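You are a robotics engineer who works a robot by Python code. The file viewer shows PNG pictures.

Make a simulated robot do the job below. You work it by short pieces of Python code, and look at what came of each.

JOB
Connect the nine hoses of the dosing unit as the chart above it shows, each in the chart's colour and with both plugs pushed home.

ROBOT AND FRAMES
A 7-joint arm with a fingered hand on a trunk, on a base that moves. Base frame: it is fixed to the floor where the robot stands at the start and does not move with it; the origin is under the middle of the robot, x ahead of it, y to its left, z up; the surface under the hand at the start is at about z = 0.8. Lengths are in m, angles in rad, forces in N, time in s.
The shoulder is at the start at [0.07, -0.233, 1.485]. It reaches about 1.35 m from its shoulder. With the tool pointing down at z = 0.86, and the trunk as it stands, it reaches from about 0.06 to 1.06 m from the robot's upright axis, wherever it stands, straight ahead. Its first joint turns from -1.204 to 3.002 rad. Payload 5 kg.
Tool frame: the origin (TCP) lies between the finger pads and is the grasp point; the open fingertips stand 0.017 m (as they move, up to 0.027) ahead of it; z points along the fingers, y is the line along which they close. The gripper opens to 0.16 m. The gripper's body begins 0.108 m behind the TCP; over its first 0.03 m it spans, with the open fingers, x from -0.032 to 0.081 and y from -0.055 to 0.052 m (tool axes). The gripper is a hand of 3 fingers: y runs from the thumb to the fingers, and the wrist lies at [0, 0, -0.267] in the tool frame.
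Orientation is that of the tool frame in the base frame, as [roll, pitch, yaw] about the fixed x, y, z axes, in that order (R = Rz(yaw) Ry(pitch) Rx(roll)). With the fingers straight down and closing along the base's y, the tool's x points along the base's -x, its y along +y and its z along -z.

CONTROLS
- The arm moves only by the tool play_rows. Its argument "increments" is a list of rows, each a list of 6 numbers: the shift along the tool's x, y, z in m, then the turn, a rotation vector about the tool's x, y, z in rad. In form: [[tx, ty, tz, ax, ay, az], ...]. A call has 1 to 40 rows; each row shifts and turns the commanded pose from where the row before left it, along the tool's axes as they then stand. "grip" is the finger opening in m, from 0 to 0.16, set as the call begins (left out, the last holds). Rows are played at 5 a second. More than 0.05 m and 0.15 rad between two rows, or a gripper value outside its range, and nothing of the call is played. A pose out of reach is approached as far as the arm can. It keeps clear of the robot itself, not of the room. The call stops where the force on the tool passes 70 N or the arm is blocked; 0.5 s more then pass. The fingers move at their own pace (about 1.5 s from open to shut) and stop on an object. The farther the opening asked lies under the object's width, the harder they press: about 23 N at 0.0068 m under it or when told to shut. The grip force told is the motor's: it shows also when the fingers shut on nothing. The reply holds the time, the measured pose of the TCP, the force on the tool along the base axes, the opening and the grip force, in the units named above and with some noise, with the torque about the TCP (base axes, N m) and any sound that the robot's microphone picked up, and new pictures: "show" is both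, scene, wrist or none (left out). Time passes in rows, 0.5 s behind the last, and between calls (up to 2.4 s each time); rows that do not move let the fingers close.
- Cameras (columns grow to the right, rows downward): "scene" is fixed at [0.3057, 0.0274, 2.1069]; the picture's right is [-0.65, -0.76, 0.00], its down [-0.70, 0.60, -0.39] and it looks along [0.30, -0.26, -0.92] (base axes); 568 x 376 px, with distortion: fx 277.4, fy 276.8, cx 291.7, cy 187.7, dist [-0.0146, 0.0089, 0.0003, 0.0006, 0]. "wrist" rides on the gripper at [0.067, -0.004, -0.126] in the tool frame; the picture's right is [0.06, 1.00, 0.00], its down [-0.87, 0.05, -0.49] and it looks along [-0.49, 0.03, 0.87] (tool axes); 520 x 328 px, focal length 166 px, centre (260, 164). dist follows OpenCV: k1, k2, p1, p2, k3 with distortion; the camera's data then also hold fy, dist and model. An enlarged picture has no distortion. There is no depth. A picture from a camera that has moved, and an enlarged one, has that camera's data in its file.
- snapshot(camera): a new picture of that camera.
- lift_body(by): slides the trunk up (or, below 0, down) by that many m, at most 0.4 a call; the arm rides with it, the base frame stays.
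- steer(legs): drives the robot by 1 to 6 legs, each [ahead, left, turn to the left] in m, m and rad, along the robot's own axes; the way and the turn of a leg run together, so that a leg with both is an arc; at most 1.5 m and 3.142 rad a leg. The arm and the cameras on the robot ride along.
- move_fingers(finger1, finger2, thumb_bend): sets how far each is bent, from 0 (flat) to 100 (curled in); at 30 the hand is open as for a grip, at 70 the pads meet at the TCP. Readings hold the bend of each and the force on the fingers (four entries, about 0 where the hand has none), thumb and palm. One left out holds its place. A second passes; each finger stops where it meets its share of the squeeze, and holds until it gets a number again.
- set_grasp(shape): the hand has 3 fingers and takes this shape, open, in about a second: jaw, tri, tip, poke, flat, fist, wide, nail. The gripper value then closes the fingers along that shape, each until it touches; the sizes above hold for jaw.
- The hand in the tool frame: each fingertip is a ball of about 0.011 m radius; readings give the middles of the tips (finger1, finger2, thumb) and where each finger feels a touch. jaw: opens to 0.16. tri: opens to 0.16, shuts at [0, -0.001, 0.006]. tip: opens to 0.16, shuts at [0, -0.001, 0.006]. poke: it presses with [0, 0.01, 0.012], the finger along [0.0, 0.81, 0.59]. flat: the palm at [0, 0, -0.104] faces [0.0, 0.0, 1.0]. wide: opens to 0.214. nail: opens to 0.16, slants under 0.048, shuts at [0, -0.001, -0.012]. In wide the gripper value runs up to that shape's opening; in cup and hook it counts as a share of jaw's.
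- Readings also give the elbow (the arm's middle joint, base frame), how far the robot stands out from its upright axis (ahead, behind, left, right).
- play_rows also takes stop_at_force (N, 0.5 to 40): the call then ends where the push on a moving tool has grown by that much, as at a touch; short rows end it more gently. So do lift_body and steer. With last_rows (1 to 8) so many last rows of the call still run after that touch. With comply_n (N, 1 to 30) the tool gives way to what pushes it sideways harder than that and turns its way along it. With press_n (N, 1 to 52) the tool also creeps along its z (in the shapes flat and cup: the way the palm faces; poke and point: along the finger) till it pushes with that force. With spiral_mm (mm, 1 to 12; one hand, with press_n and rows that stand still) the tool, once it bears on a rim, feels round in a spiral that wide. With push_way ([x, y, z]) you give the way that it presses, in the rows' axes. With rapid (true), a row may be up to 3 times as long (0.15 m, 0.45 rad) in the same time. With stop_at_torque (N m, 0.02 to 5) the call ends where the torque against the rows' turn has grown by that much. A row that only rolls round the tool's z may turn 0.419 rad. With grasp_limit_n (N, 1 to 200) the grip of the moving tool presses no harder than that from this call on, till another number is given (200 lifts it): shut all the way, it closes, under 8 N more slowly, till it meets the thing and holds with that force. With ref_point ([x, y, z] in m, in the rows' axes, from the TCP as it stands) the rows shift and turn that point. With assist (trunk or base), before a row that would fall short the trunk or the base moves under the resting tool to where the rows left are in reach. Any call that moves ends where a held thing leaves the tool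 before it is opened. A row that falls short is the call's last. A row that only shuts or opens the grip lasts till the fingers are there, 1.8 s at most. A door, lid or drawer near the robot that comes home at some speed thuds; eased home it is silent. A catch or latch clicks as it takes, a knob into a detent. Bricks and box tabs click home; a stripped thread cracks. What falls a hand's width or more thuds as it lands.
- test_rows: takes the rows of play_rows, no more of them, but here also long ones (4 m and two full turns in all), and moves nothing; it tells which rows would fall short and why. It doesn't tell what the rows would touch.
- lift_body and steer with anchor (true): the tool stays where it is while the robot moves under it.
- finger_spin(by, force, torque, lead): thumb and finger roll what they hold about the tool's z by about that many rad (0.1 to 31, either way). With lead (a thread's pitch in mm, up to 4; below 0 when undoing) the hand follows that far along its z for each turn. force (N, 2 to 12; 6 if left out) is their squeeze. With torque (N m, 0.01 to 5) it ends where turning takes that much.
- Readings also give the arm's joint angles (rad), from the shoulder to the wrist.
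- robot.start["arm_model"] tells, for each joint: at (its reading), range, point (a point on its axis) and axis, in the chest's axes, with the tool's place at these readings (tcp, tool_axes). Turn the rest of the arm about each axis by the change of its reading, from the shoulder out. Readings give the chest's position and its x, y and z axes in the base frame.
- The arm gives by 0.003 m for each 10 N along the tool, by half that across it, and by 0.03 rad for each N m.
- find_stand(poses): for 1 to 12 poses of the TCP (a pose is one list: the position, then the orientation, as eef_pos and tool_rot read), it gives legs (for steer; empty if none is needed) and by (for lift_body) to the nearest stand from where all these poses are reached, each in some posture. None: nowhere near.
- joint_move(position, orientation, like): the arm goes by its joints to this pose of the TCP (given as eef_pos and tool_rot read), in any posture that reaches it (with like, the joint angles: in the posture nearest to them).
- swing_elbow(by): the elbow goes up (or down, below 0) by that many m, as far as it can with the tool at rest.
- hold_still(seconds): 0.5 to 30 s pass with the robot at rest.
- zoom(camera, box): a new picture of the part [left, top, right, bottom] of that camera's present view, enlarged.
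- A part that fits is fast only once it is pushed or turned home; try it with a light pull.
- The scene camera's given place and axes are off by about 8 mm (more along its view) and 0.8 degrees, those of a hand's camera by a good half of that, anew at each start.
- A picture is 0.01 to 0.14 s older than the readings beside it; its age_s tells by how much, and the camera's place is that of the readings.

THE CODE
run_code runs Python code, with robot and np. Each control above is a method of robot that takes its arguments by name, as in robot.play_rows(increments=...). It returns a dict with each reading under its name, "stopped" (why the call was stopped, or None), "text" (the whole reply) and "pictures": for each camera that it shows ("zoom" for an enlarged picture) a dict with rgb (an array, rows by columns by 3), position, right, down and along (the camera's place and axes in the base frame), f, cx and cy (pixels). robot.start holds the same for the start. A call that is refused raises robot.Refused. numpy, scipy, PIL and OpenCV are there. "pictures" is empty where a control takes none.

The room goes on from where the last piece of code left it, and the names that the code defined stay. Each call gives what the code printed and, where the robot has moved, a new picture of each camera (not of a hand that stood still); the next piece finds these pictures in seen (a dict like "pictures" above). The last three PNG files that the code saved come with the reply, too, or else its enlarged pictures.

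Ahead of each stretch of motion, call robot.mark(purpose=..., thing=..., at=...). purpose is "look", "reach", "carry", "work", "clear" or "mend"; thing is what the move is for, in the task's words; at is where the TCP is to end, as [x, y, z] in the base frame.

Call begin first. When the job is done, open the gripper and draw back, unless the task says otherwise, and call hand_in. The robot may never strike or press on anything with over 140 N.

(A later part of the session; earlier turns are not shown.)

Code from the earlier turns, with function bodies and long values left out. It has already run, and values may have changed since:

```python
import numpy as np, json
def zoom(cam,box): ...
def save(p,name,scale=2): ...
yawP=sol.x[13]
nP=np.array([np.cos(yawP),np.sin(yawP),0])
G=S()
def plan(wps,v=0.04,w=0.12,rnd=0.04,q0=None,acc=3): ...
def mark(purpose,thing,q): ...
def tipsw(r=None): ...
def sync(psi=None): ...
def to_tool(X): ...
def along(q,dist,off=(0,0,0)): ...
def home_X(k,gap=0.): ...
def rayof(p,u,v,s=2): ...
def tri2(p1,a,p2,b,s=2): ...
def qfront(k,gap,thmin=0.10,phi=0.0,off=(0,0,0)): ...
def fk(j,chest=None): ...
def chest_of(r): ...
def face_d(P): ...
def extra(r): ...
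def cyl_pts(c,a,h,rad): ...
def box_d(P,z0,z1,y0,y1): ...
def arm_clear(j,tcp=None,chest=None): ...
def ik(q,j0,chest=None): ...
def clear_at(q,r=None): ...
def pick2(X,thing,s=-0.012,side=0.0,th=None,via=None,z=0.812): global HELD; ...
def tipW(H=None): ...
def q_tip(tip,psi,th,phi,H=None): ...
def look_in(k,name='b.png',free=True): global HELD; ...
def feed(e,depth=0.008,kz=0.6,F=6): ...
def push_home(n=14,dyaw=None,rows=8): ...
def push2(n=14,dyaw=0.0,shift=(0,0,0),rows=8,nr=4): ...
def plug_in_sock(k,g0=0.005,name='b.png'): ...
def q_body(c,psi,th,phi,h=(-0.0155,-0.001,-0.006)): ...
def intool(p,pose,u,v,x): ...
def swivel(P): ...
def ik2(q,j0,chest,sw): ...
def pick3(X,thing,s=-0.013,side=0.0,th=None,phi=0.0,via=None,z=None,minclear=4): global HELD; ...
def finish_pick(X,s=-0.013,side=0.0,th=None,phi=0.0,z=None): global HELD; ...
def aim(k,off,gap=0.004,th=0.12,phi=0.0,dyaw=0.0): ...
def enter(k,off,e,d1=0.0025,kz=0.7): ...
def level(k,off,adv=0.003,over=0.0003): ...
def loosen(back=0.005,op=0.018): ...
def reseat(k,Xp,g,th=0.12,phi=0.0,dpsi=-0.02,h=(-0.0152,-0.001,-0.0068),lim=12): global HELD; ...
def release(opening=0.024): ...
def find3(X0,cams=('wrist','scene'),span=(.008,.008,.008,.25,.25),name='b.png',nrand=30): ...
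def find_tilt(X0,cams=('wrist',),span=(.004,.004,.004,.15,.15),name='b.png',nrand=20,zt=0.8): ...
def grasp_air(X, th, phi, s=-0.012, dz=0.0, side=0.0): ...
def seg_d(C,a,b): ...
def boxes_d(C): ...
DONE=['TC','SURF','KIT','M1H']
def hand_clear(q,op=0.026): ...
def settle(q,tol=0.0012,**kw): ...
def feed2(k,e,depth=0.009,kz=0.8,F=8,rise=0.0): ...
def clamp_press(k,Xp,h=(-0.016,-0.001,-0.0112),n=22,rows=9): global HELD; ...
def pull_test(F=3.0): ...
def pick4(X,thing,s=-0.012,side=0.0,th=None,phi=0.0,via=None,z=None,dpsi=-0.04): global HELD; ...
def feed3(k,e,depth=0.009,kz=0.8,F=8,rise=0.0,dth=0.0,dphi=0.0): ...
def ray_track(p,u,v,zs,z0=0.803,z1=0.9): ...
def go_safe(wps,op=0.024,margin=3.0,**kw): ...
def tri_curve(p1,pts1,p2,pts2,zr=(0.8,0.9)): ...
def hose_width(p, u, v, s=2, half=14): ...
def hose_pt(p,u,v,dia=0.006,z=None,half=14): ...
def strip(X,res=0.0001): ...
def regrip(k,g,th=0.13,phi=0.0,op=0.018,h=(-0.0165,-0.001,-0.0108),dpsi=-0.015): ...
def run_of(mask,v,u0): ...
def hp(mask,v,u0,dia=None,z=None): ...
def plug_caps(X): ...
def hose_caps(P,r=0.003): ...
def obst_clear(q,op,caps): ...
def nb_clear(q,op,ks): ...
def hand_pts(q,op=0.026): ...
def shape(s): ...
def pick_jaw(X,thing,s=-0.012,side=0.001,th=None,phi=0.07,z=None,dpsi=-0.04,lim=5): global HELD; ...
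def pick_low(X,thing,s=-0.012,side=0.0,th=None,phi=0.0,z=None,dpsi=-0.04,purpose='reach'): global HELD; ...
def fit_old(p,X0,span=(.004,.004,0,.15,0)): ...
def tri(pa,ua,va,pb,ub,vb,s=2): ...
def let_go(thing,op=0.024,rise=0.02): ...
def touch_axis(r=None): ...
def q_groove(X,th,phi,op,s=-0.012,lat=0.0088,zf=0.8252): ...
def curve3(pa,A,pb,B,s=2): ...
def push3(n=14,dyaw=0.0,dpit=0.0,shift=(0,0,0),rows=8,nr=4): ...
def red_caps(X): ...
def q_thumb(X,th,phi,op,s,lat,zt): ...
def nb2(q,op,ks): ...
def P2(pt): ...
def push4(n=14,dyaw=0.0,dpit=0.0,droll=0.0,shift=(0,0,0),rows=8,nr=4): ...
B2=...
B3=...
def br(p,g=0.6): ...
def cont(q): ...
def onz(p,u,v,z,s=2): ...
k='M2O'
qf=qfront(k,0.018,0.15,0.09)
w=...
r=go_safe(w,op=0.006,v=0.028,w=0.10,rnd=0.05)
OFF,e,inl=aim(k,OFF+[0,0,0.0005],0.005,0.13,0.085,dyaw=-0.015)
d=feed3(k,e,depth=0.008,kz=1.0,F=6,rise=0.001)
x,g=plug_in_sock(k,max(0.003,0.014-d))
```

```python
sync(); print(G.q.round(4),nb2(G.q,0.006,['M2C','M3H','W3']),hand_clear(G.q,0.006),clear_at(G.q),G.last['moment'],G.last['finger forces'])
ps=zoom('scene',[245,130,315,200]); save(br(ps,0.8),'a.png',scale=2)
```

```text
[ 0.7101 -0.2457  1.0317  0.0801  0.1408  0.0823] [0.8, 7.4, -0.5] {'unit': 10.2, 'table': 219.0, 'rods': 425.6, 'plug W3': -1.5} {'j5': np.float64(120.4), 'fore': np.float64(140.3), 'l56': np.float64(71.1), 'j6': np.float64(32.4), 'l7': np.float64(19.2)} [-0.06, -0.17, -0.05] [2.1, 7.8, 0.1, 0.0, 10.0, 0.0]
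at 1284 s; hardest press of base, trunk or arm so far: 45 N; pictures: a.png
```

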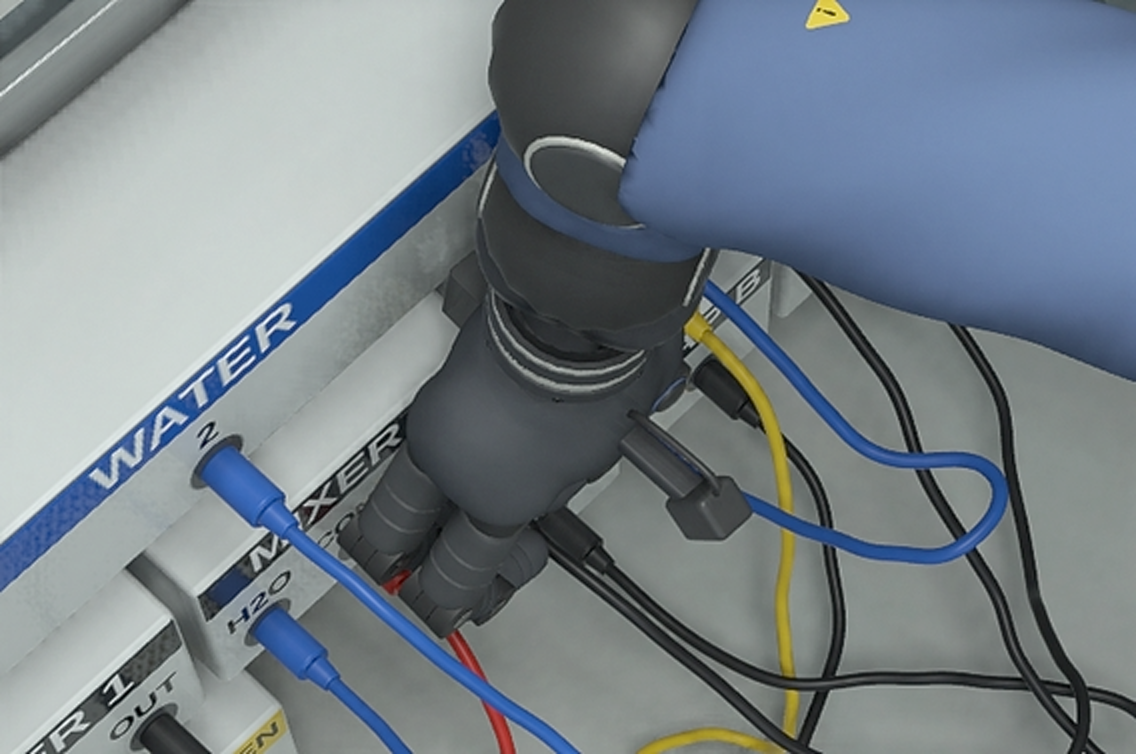

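```python
HELD=to_tool(x)
r=push4(6,dyaw=-0.02,dpit=0.025,shift=(0,0,0.002),rows=7,nr=4)
x,g=plug_in_sock(k,0.006)
```

```text
press went in 0.5 left -0.3 up -0.9 | stop: None [-4.52, 1.15, -0.7] [-0.05, -0.03, -0.03] [ 0.71  -0.246  1.031  0.068  0.149  0.083]
  F [-6.9, 0.3, -1.0] forces [3.8, 7.9, 13.5] ff 12.9 tips [[0.0153, 0.0089, -0.0112], [-0.0145, 0.0141, -0.0109], [0.0, -0.0157, -0.0128]] 
  world [[0.6961, -0.2377, 1.028], [0.7252, -0.2309, 1.0326], [0.7126, -0.2615, 1.0298]] touch [[0.701, -0.2437, 1.0238], [0.7286, -0.2381, 1.0277], [0.7152, -0.2531, 1.0247]] t 1285.8
M2O gap 9.7 mm yaw -0.024 pitch 0.117 score 0.93 in tool [-13.   -1.3  -3.7] [-0.999  0.013  0.033]
at 1286 s; hardest press of base, trunk or arm so far: 45 N; pictures: scene, wrist, b.png
```

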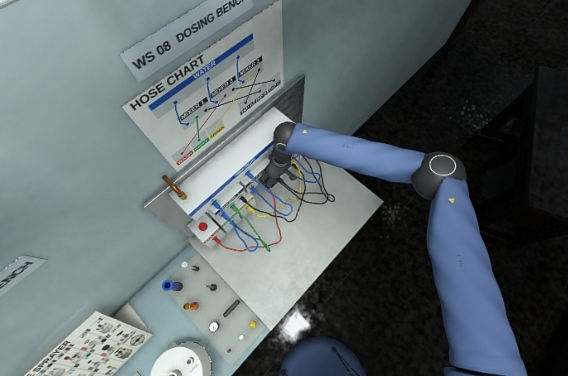

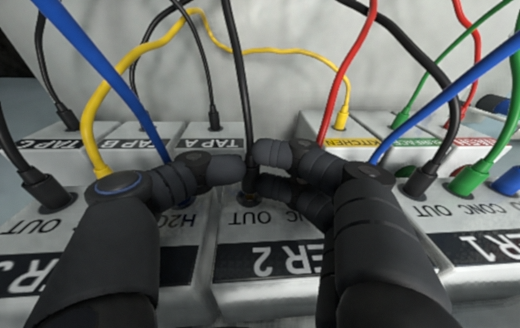

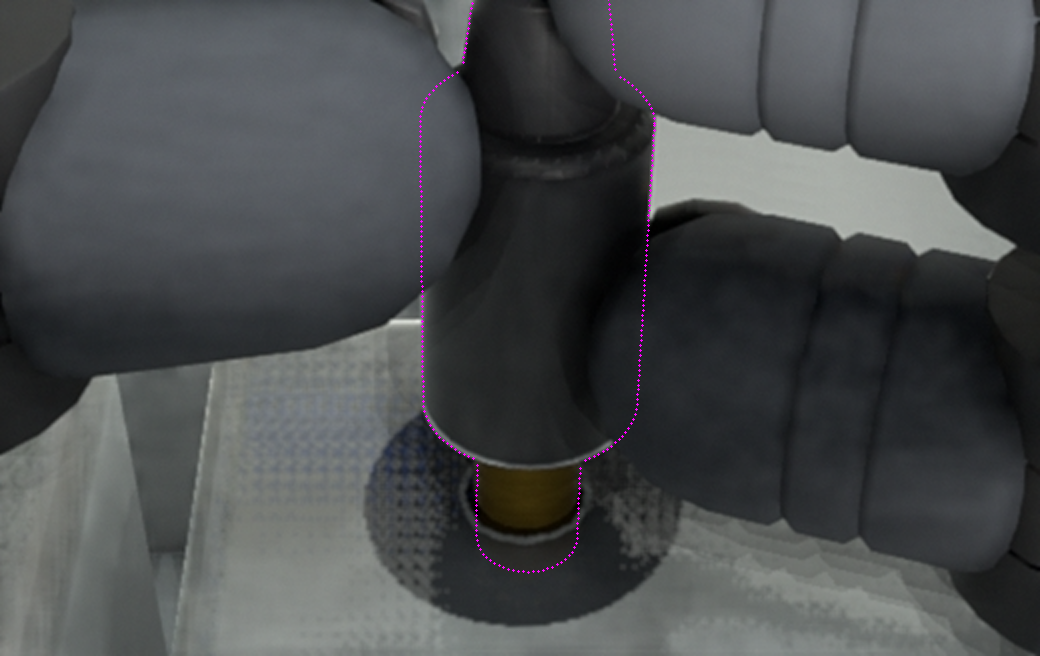

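```python
HELD=to_tool(x)
r=push4(2.5,dyaw=0.0,dpit=-0.02,shift=(0,0,0.0045),rows=6,nr=4)
x,g=plug_in_sock(k,0.008)
```

```text
press went in -0.3 left -0.0 up 6.1 | stop: None [-3.68, 0.58, -3.88] [-0.01, -0.3, -0.16] [ 0.71  -0.246  1.037  0.064  0.136  0.088]
  F [-3.6, 0.5, -4.1] forces [3.5, 5.9, 13.5] ff 13.1 tips [[0.0153, 0.0089, -0.0112], [-0.0147, 0.015, -0.01], [-0.0005, -0.0168, -0.0117]] 
  world [[0.6959, -0.2375, 1.0327], [0.7254, -0.2298, 1.0361], [0.7131, -0.2623, 1.0331]] touch [[0.7015, -0.2432, 1.0279], [0.7317, -0.2378, 1.0294], [0.7163, -0.2525, 1.0271]] t 1287.2
M2O gap 8.4 mm yaw -0.019 pitch -0.017 score 0.84 in tool [-14.2  -1.5  -1.2] [-0.988  0.011  0.153]
at 1287 s; hardest press of base, trunk or arm so far: 45 N; pictures: scene, wrist, b.png
```

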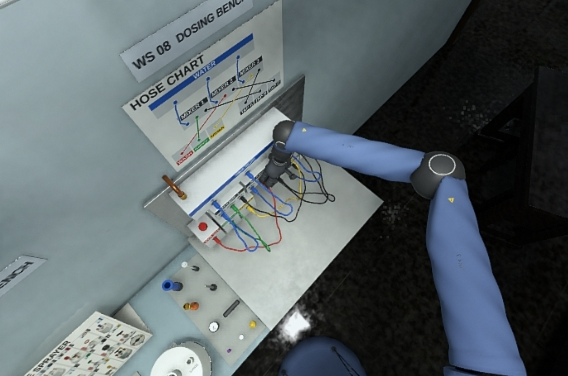

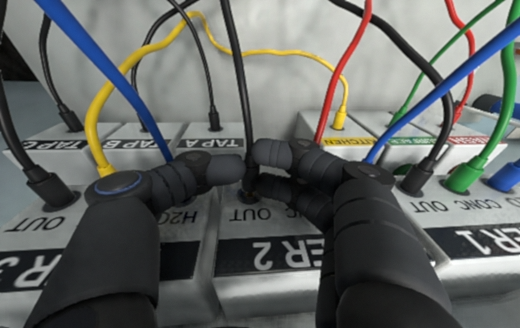

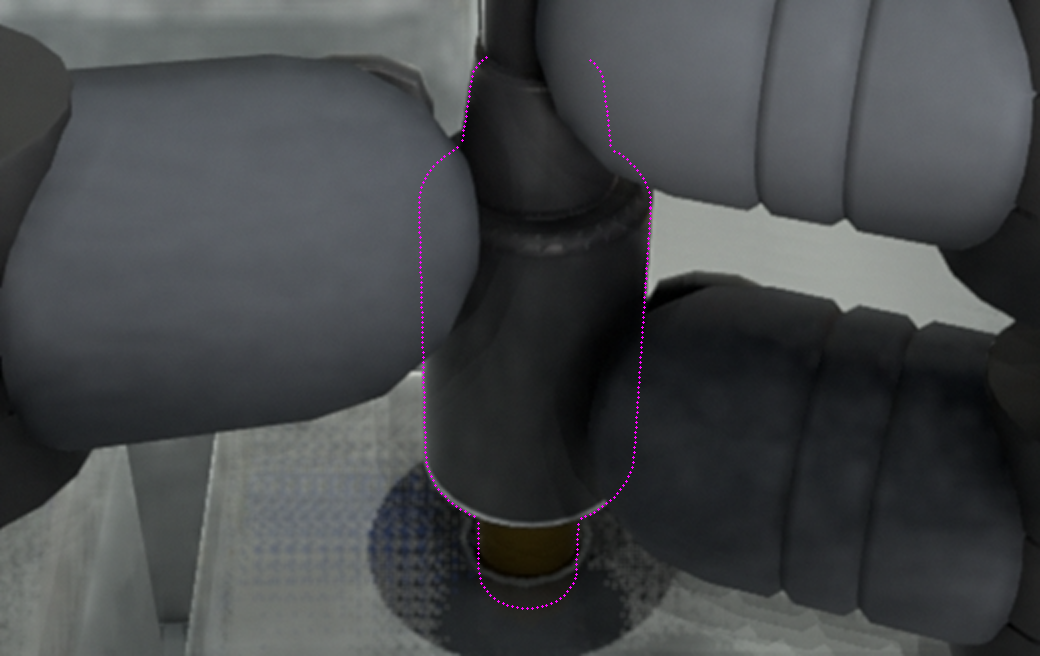

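```python
HELD=to_tool(x)
r=push4(7,dyaw=-0.01,dpit=0.02,shift=(0,0,-0.0012),rows=7,nr=3)
x,g=plug_in_sock(k,0.007)
```

```text
press went in 2.4 left -0.1 up -2.0 | stop: None [-3.48, 0.65, -2.58] [-0.02, -0.19, -0.05] [ 0.712 -0.246  1.035  0.054  0.153  0.084]
  F [-4.4, 1.6, -2.9] forces [3.6, 7.0, 13.2] ff 12.9 tips [[0.0153, 0.0089, -0.0112], [-0.0147, 0.015, -0.01], [-0.0005, -0.0168, -0.0117]] 
  world [[0.6996, -0.2371, 1.0315], [0.7291, -0.2297, 1.0355], [0.7165, -0.2621, 1.0323]] touch [[0.7055, -0.244, 1.0278], [0.7341, -0.2379, 1.0288], [0.7206, -0.2524, 1.0271]] t 1288.8
M2O gap 6.8 mm yaw -0.031 pitch 0.051 score 0.84 in tool [-13.6  -1.4  -1.4] [-0.995  0.015  0.103]
at 1289 s; hardest press of base, trunk or arm so far: 45 N; pictures: scene, wrist, b.png
```

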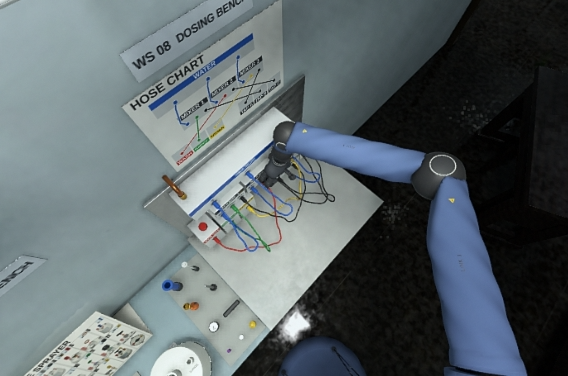

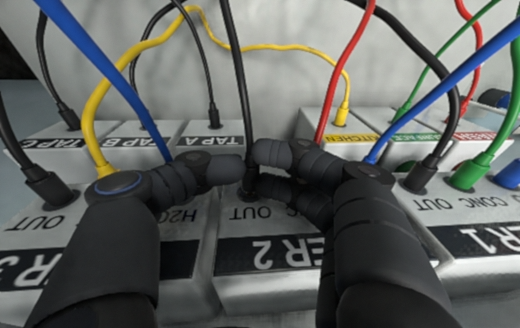

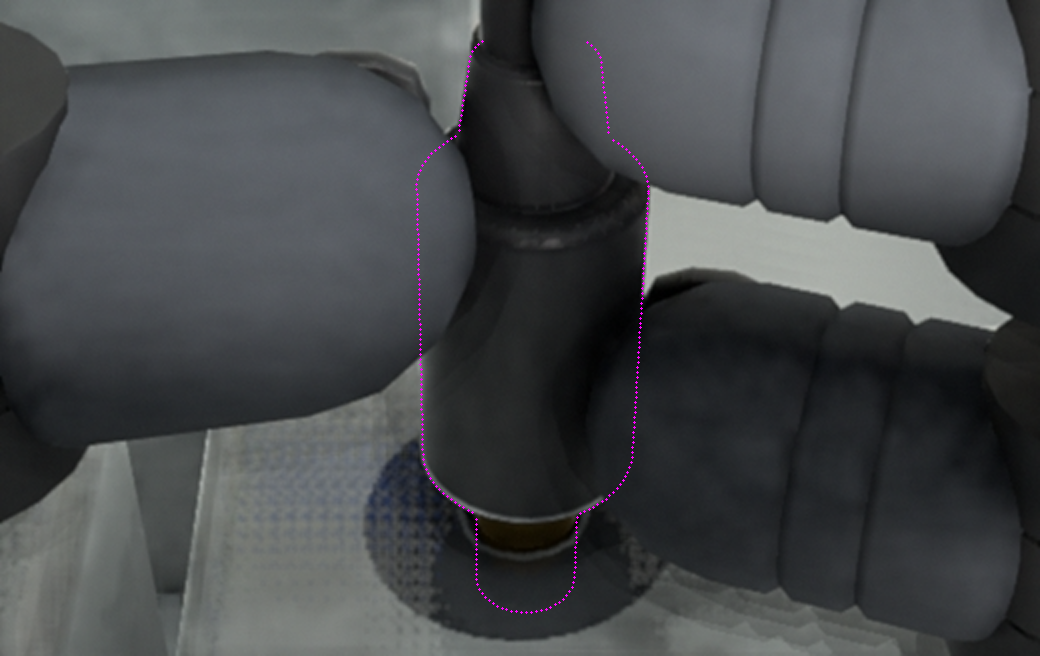

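```python
for th in (0.19,0.225,0.26):
  for ph in (0.10,0.15,0.2):
    for hz in (-0.007,-0.010):
      q=q_body(home_X(k,g)[:3],yawP-0.06,th,ph,(-0.0165,-0.001,hz)); qh=along(q,g)
      print(th,ph,hz,q[:3].round(4),'open',nb2(q,0.0135,['M2C','M3H','W3']),'home',nb2(qh,0.006,['M2C','M3H','W3']),round(1000*obst_clear(qh,0.006,hose_caps(B3))[0]),'unit',hand_clear(qh,0.006)['unit'])
```

```text
0.19 0.1 -0.007 [ 0.7104 -0.2463  1.0292] open [-0.9, 3.2, 4.6] home [0.7, 4.1, -0.4] -6 unit 2.1
0.19 0.1 -0.01 [ 0.711  -0.246   1.0263] open [-3.6, 1.5, 4.7] home [-1.8, 2.7, -0.1] -6 unit 1.5
0.19 0.15 -0.007 [ 0.7104 -0.2464  1.0292] open [1.4, 1.5, 1.3] home [2.6, 2.3, -4.3] -13 unit 2.2
0.19 0.15 -0.01 [ 0.711  -0.246   1.0263] open [-1.4, 0.1, 1.6] home [0.1, 0.5, -3.8] -13 unit 1.6
0.19 0.2 -0.007 [ 0.7104 -0.2465  1.0293] open [3.7, 0.1, -0.8] home [4.2, 0.2, -6.9] -20 unit 2.2
0.19 0.2 -0.01 [ 0.711  -0.2459  1.0264] open [0.8, -0.9, -0.5] home [1.7, -1.8, -6.3] -19 unit 1.6
0.225 0.1 -0.007 [ 0.7104 -0.2463  1.0286] open [-1.0, 3.2, 9.0] home [0.5, 3.8, 3.7] -5 unit 2.6
0.225 0.1 -0.01 [ 0.711  -0.2459  1.0257] open [-3.7, 1.5, 9.1] home [-2.0, 2.4, 3.9] -5 unit 1.9
0.225 0.15 -0.007 [ 0.7104 -0.2463  1.0287] open [1.2, 1.6, 6.1] home [1.9, 2.1, 0.3] -12 unit 2.6
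0.225 0.15 -0.01 [ 0.711  -0.2459  1.0258] open [-1.5, 0.2, 6.2] home [-0.3, 0.2, 0.6] -12 unit 1.9
0.225 0.2 -0.007 [ 0.7104 -0.2464  1.0287] open [3.5, 0.3, 4.3] home [3.4, -0.1, -1.9] -19 unit 2.7
0.225 0.2 -0.01 [ 0.711  -0.2458  1.0258] open [0.7, -0.7, 4.5] home [1.0, -2.0, -1.5] -18 unit 2.0
0.26 0.1 -0.007 [ 0.7104 -0.2462  1.028 ] open [-1.2, 3.1, 13.5] home [0.0, 3.5, 8.0] -4 unit 3.0
0.26 0.1 -0.01 [ 0.7111 -0.2459  1.0251] open [-3.9, 1.5, 13.5] home [-2.1, 2.1, 8.2] -4 unit 2.2
0.26 0.15 -0.007 [ 0.7104 -0.2462  1.0281] open [1.1, 1.7, 10.9] home [1.3, 1.9, 5.1] -11 unit 3.1
0.26 0.15 -0.01 [ 0.7111 -0.2458  1.0252] open [-1.7, 0.4, 11.0] home [-0.9, -0.1, 5.3] -10 unit 2.3
0.26 0.2 -0.007 [ 0.7104 -0.2463  1.0281] open [3.3, 0.5, 9.4] home [2.7, -0.3, 3.2] -17 unit 3.1
0.26 0.2 -0.01 [ 0.7111 -0.2457  1.0253] open [0.5, -0.4, 9.5] home [0.3, -2.2, 3.5] -17 unit 2.3
at 1289 s; hardest press of base, trunk or arm so far: 45 N; pictures: none, as the robot has not moved
```

```python
x,g=regrip(k,g,th=0.235,phi=0.14,op=0.0135,dpsi=-0.06,h=(-0.0165,-0.001,-0.008)); tipsw(); print(G.q.round(4),G.last['moment'])
```

```text
regrip [ 0.7106 -0.2461  1.0275  0.0352  0.235   0.14  ] room at home {'l7': 26.1, 'unit': 2.3, 'plug M2C': -1.7}
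t 1291.2 pos [0.7145, -0.2439, 1.0151] F [0.0, 0.2, 1.2] open 0.0135 ff 0.0 stop None j [1.464, 0.88, -1.74, 1.368, -1.044, -0.002, 0.468]
   pinch [ 0.7118 -0.2456  1.0267  0.0299  0.2281  0.136 ] off mm [ 2.6  0.6 -0.9] rot mrad [-4.2  6.7 -4.4]
M2O gap 6.4 mm yaw -0.031 pitch 0.156 score 0.91 in tool [-16.1  -0.9  -3.7] [-0.996  0.053  0.078]
  F [0.0, 0.2, 1.2] forces [0.0, 0.0, 0.6] ff 0.0 tips [[0.014, 0.017, -0.0126], [-0.0148, 0.0163, -0.0118], [-0.0011, -0.0191, -0.013]] 
  world [[0.6976, -0.2288, 1.0264], [0.7258, -0.2294, 1.032], [0.7132, -0.2646, 1.0253]] touch [None, None, [0.7161, -0.254, 1.023]] t 1291.2
[ 0.7104 -0.2458  1.0291  0.032   0.2289  0.1395] [-0.05, 0.04, 0.02]
at 1291 s; hardest press of base, trunk or arm so far: 45 N; pictures: scene, wrist, b.png
```

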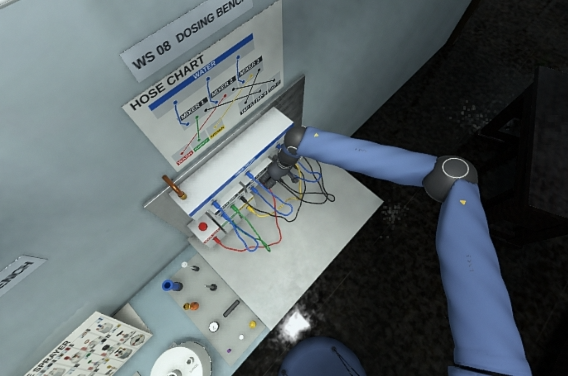

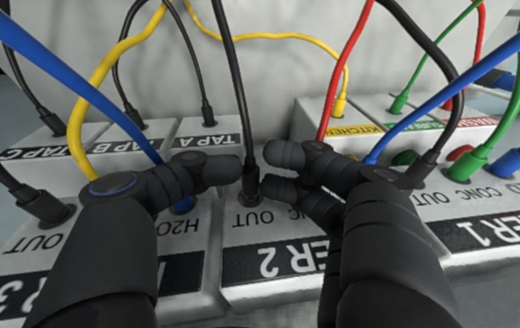

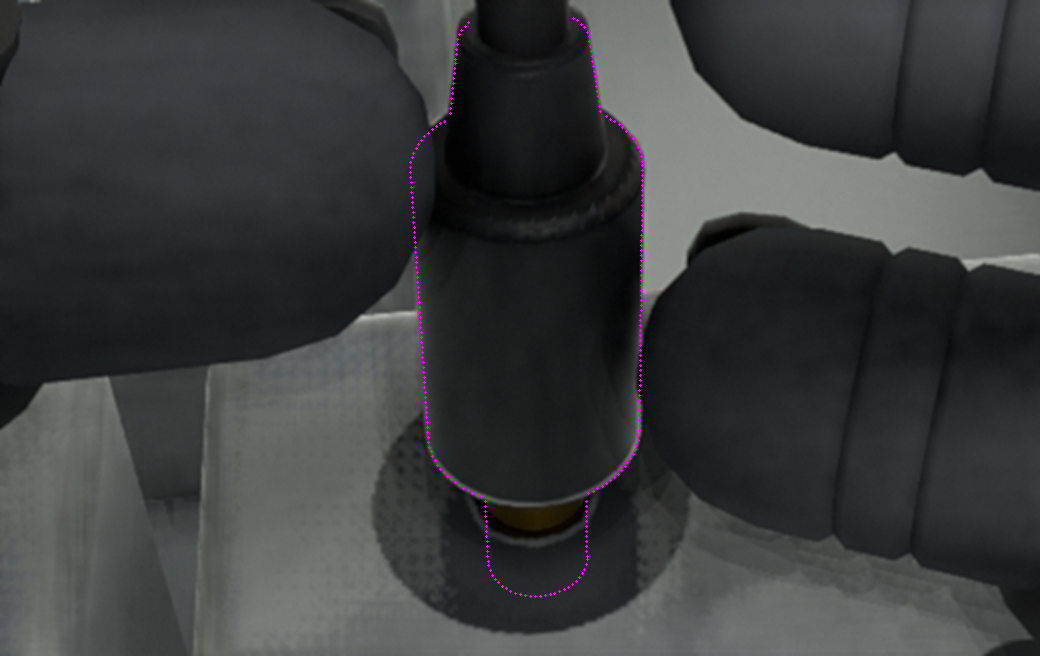

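```python
r=robot.play_rows(increments=[[0,0,0.0015,0,0,0]]*3,stop_at_force=3.0); G.last=r; extra(r); tipsw(); print(r['stopped'])
x,g=plug_in_sock(k,0.0064); HELD=to_tool(x)
```

```text
F [-1.2, 1.2, 0.3] forces [0.0, 0.6, 1.1] ff 0.0 tips [[0.014, 0.017, -0.0126], [-0.0148, 0.0163, -0.0118], [-0.0011, -0.0191, -0.013]] 
  world [[0.6981, -0.2287, 1.0274], [0.7264, -0.2294, 1.033], [0.7138, -0.2646, 1.0261]] touch [None, [0.7242, -0.1991, 1.0339], [0.716, -0.3039, 1.0291]] t 1292.4
stopped in row 3: the force on the tool changed by as much as was asked; the commanded pose now lies on the row's line, as far along as the tool got
M2O gap 6.6 mm yaw -0.038 pitch 0.160 score 0.95 in tool [-15.5  -0.4  -5.1] [-0.996  0.048  0.074]
at 1293 s; hardest press of base, trunk or arm so far: 45 N; pictures: scene, wrist, b.png
```

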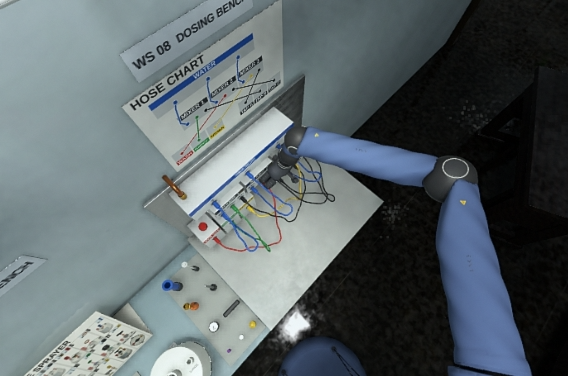

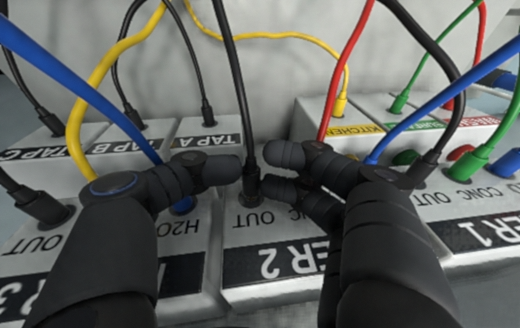

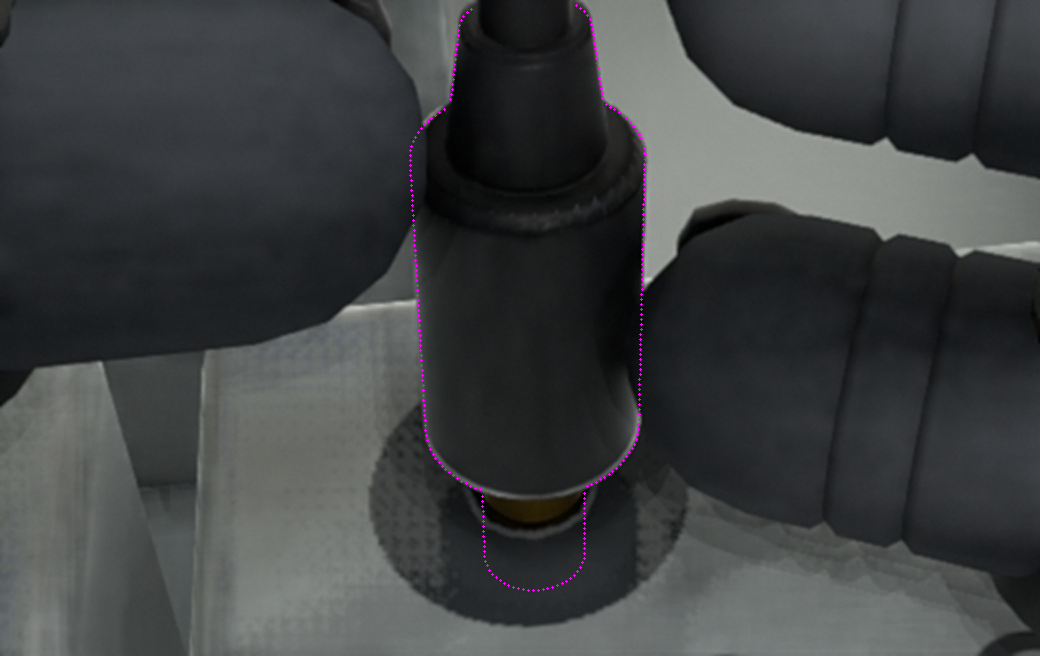

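```python
r=robot.play_rows(increments=[[0,0,0.001,0,0,0]]+[[0]*6]*5,grip=0.0,grasp_limit_n=20); G.last=r; tipsw(); extra(r); print(r['opening'],r.get('mean force'),r['moment'])
x,g=plug_in_sock(k,0.0064); HELD=to_tool(x)
```

```text
F [-0.7, -1.5, 2.0] forces [2.7, 6.3, 13.7] ff 14.6 tips [[0.016, 0.0067, -0.0119], [-0.016, 0.0148, -0.0116], [0.0002, -0.0161, -0.0137]] 
  world [[0.6952, -0.239, 1.0242], [0.7262, -0.2311, 1.0323], [0.7108, -0.2619, 1.0263]] touch [[0.7041, -0.2433, 1.0231], [0.7275, -0.2379, 1.0278], [0.716, -0.2541, 1.0259]] t 1294.2
0.0051 [-0.07, -0.11, 1.86] [-0.03, -0.04, -0.07]
M2O gap 7.0 mm yaw -0.003 pitch 0.164 score 0.88 in tool [-15.6  -0.9  -6.3] [-0.994  0.083  0.076]
at 1294 s; hardest press of base, trunk or arm so far: 45 N; pictures: scene, wrist, b.png
```

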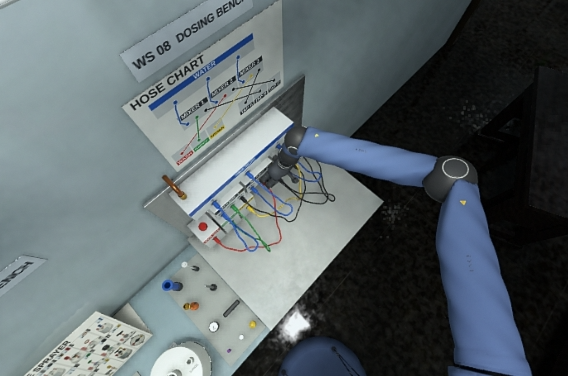

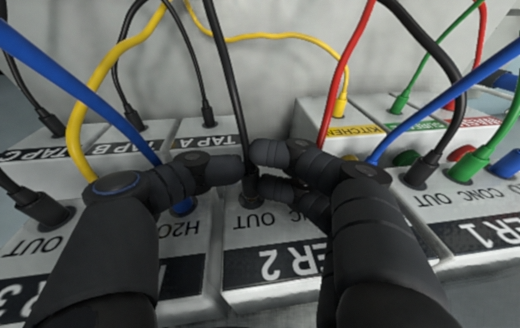

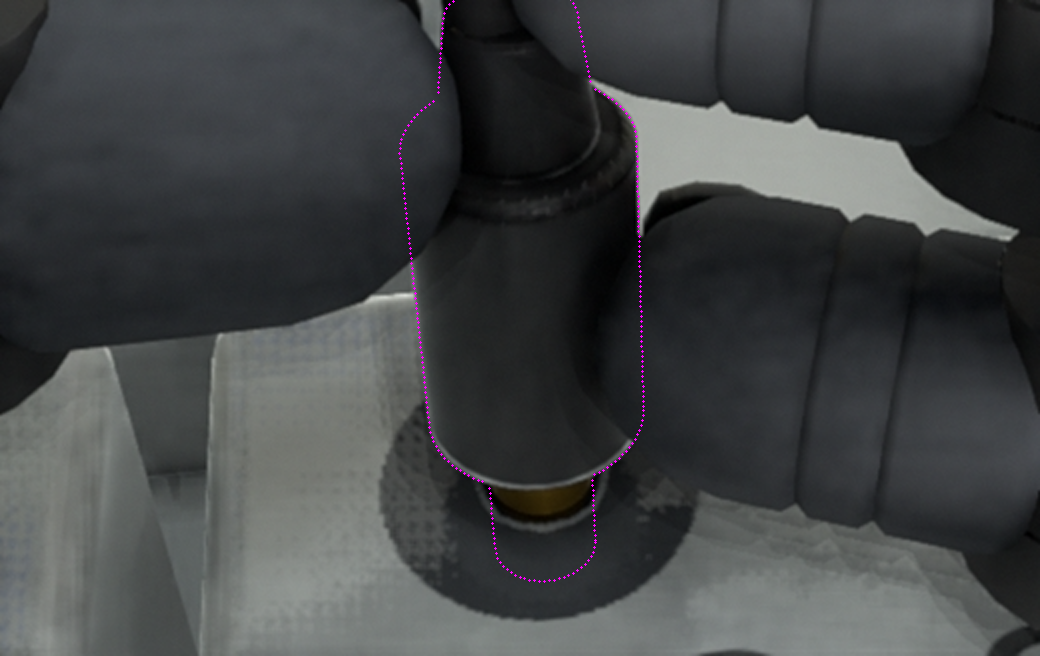

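```python
r=push4(8,dyaw=-0.02,dpit=-0.02,shift=(0,0,0.0038),rows=7,nr=3)
x,g=plug_in_sock(k,0.005); HELD=to_tool(x)
```

```text
press went in 0.8 left -0.6 up 4.1 | stop: None [-7.67, -1.76, -0.79] [0.08, -0.06, -0.1] [ 0.712 -0.246  1.03   0.014  0.211  0.145]
  F [-7.7, -1.8, -1.1] forces [4.7, 7.4, 19.0] ff 19.6 tips [[0.0151, 0.0076, -0.0121], [-0.016, 0.0148, -0.0116], [0.0003, -0.016, -0.014]] 
  world [[0.6964, -0.2371, 1.0269], [0.7268, -0.2305, 1.0339], [0.7108, -0.261, 1.0284]] touch [[0.7029, -0.2429, 1.0251], [0.7285, -0.2373, 1.0293], [0.716, -0.2544, 1.0274]] t 1295.8
M2O gap 4.3 mm yaw -0.027 pitch 0.116 score 0.87 in tool [-16.7  -0.6  -3.7] [-0.992  0.07   0.103]
at 1296 s; hardest press of base, trunk or arm so far: 45 N; pictures: scene, wrist, b.png
```

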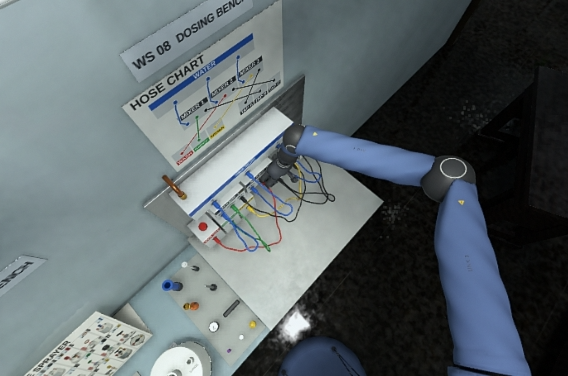

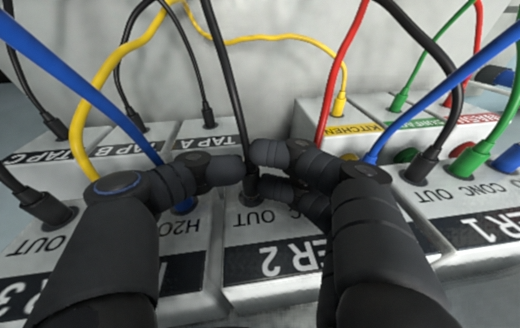

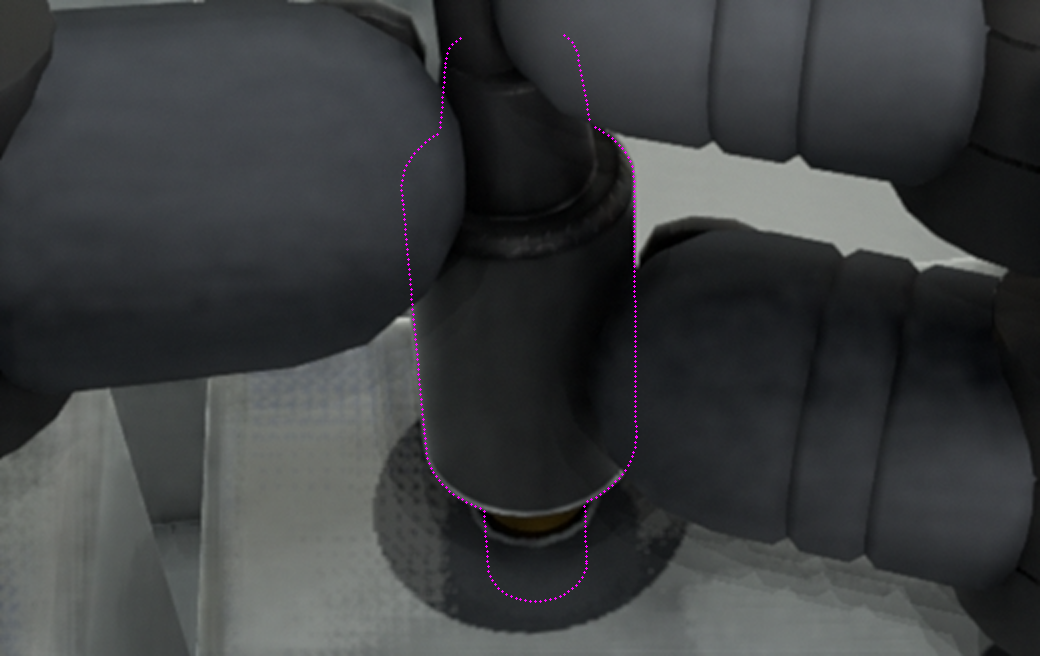

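```python
r=push4(15,dyaw=-0.01,dpit=-0.015,shift=(0,0,0.0015),rows=7,nr=3)
x,g=plug_in_sock(k,0.003); HELD=to_tool(x)
```

```text
press went in 3.1 left -0.7 up 1.2 | stop: None [-11.71, -2.55, -1.01] [0.02, -0.24, -0.13] [ 0.715 -0.247  1.031 -0.002  0.196  0.143]
  F [-10.8, -2.8, 0.1] forces [5.4, 7.6, 21.1] ff 20.3 tips [[0.0151, 0.0076, -0.0121], [-0.0152, 0.0151, -0.0113], [0.0003, -0.016, -0.014]] 
  world [[0.7003, -0.2372, 1.0276], [0.7302, -0.2305, 1.0338], [0.7145, -0.2612, 1.0289]] touch [[0.7065, -0.243, 1.026], [0.7325, -0.2372, 1.0278], [0.7193, -0.2535, 1.0271]] t 1297.4
M2O gap 1.7 mm yaw -0.024 pitch 0.050 score 0.82 in tool [-16.1  -0.6  -4.1] [-0.985  0.079  0.156]
at 1297 s; hardest press of base, trunk or arm so far: 45 N; pictures: scene, wrist, b.png
```

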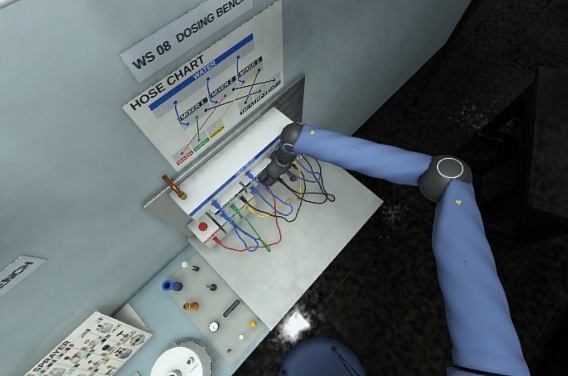

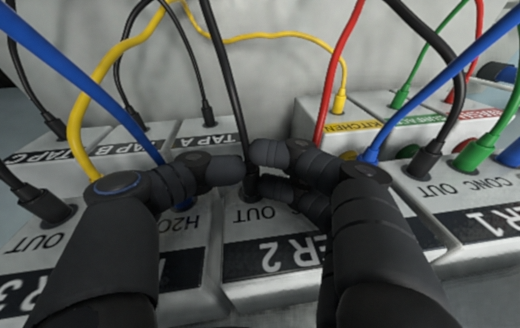

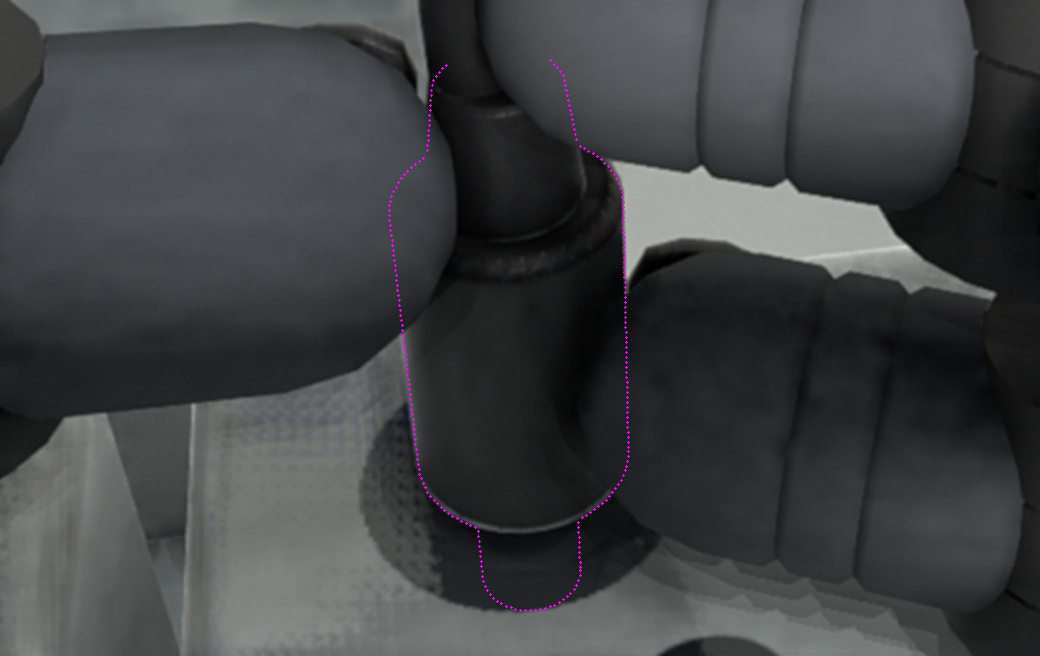

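```python
r=push4(22,rows=6,nr=1)
x,g=plug_in_sock(k,0.001); HELD=to_tool(x)
```

```text
press went in 3.4 left 1.0 up -0.7 | stop: None [-16.05, -2.59, 0.08] [0.02, -0.42, -0.09] [ 0.719 -0.245  1.031  0.001  0.202  0.143]
   >> ['heard: snap']
  F [-22.5, -3.3, 1.2] forces [7.4, 10.7, 24.3] ff 20.0 tips [[0.0151, 0.0076, -0.0121], [-0.0152, 0.0151, -0.0113], [0.0003, -0.016, -0.014]] 
  world [[0.7051, -0.2373, 1.0287], [0.7349, -0.2307, 1.035], [0.7192, -0.2614, 1.0302]] touch [[0.7122, -0.2434, 1.0274], [0.7385, -0.2369, 1.0287], [0.7241, -0.2538, 1.0294]] t 1298.8
M2O gap 0.7 mm yaw -0.014 pitch 0.014 score 0.87 in tool [-14.   -0.7  -5.8] [-0.977  0.081  0.198]
at 1299 s; hardest press of base, trunk or arm so far: 45 N; pictures: scene, wrist, b.png
```

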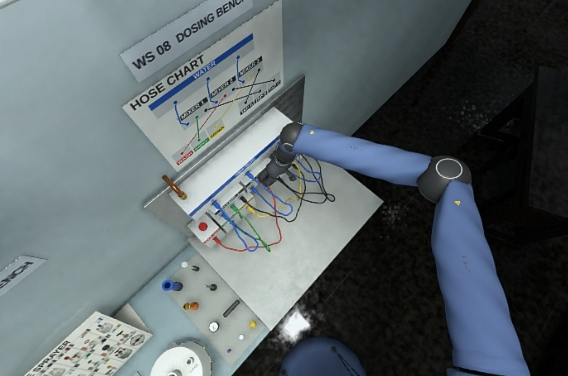

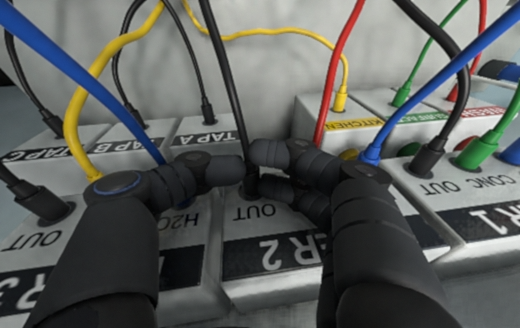

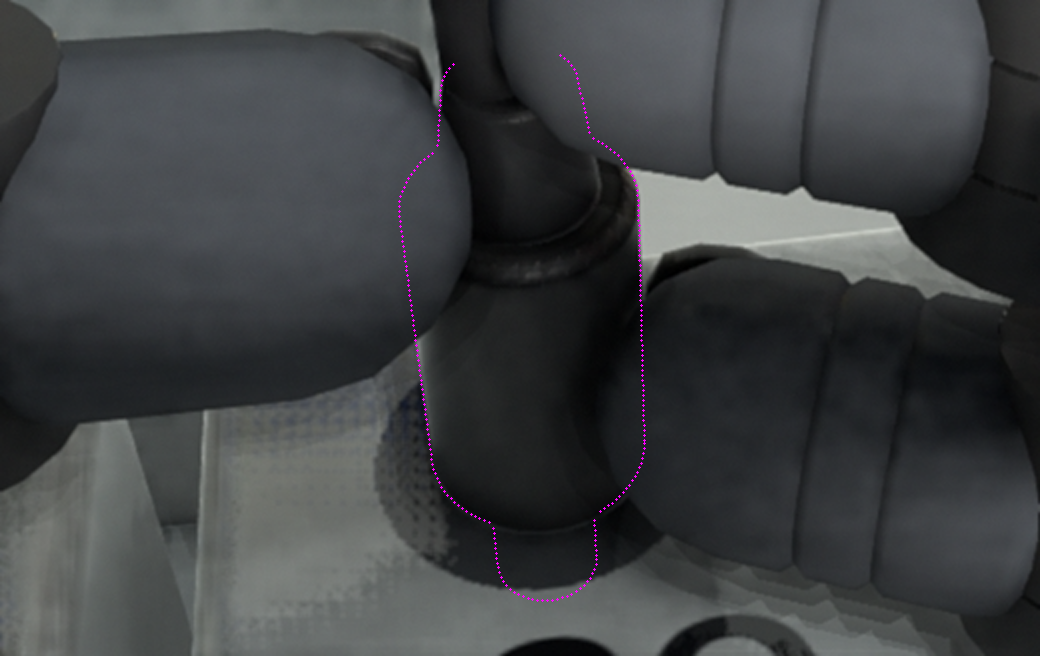

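```python
r=pull_test(5)
x,g=plug_in_sock(k,0.0005); HELD=to_tool(x); tipsw()
```

```text
pull: hand moved 0.5 mm, pull 3.4 N [ 3.82 -3.92 -0.62]
M2O gap -2.4 mm yaw -0.054 pitch 0.081 score 0.83 in tool [-17.1  -1.   -3. ] [-0.991  0.053  0.123]
  F [4.5, -3.7, -1.4] forces [2.4, 6.8, 19.0] ff 20.0 tips [[0.0151, 0.0076, -0.0121], [-0.0152, 0.0151, -0.0113], [0.0003, -0.016, -0.014]] 
  world [[0.7037, -0.2362, 1.028], [0.7336, -0.2295, 1.0342], [0.7179, -0.2602, 1.0293]] touch [[0.7112, -0.2418, 1.0273], [0.7364, -0.2373, 1.0275], [0.7241, -0.251, 1.0267]] t 1300.1
at 1300 s; hardest press of base, trunk or arm so far: 45 N; pictures: scene, wrist, b.png
```

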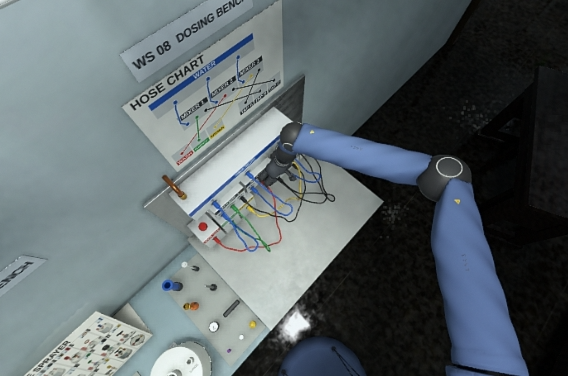

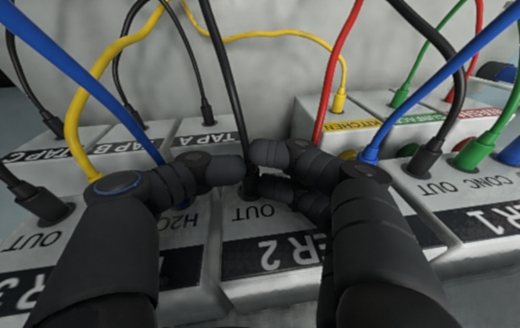

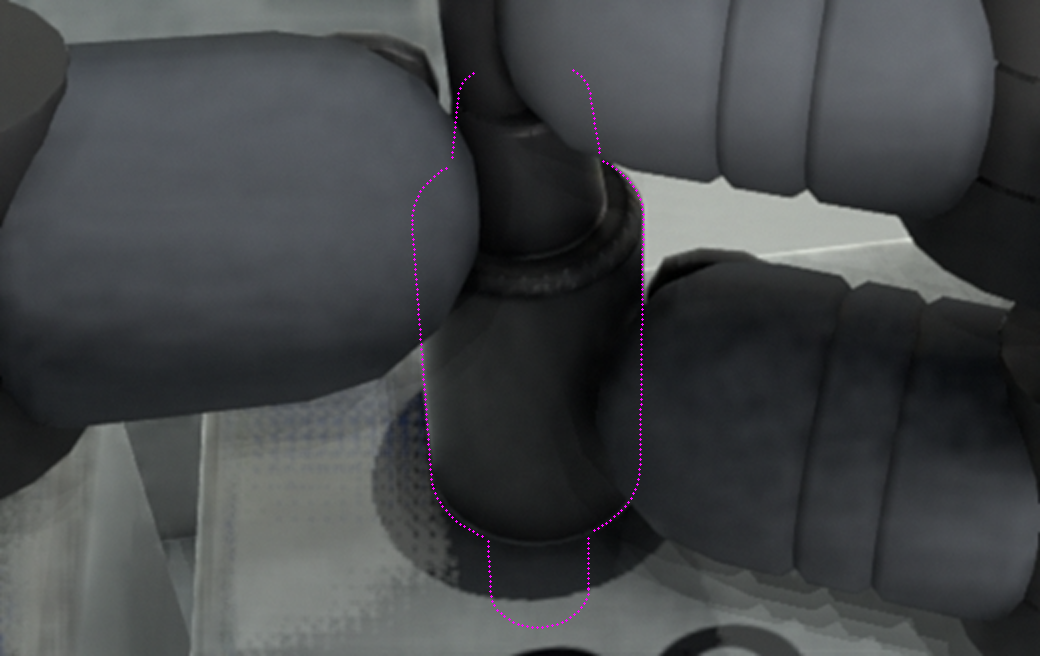

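```python
DONE.append(k)
ps=zoom('scene',[250,135,360,225]); save(br(ps,0.8),'a.png',scale=2)
pw=zoom('wrist',[60,0,400,215]); save(br(pw,0.8),'b.png',scale=2)
sync(); q0=G.q.copy(); up=-G.R[:,2]
w=[q0+np.r_[up*0.022-nP*0.004,0,0,0],[0.685,-0.232,1.06,0.06,0.2,0.04],[0.62,-0.245,1.075,0.15,0.15,0.0],[0.56,-0.267,1.085,0.25,0.12,0.0],[0.45,-0.285,1.11,0.2,0.15,0]]
qs=plan(w,v=0.03,rnd=0.05)
for q in qs: print(q.round(3),[round(1000*obst_clear(q,0.0145,hose_caps(c))[0]) for c in (B2,B3)],min({**hand_clear(q,0.0145),**clear_at(q)}.items(),key=lambda t:t[1]))
```

```text
[ 0.715 -0.246  1.041 -0.001  0.198  0.144] [47, -8] ('plug W3', -1.7)
[ 0.702 -0.243  1.055  0.018  0.198  0.112] [38, 2] ('plug W3', 9.7)
[ 0.675 -0.236  1.062  0.071  0.191  0.041] [18, 17] ('plug M2C', 29.6)
[ 0.647 -0.24   1.069  0.113  0.171  0.017] [8, 12] ('plug M2C', 52.0)
[ 0.619 -0.247  1.075  0.154  0.151  0.004] [1, 3] ('plug W3', 77.8)
[ 0.591 -0.256  1.08   0.198  0.136  0.   ] [2, 3] ('plug W3', 99.9)
[ 0.563 -0.264  1.085  0.228  0.128  0.   ] [12, 17] ('plug W3', 124.7)
[ 0.535 -0.271  1.091  0.235  0.128  0.   ] [24, 33] ('plug W3', 152.4)
[ 0.507 -0.276  1.097  0.226  0.134  0.   ] [43, 55] ('plug W3', 181.8)
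[ 0.478 -0.28   1.104  0.213  0.142  0.   ] [67, 81] ('plug W3', 211.7)
[ 0.459 -0.283  1.108  0.204  0.147  0.   ] [85, 99] ('plug W3', 231.8)
[ 0.45  -0.285  1.11   0.2    0.15   0.   ] [94, 108] ('plug W3', 241.8)
at 1300 s; hardest press of base, trunk or arm so far: 45 N; pictures: a.png, b.png
```

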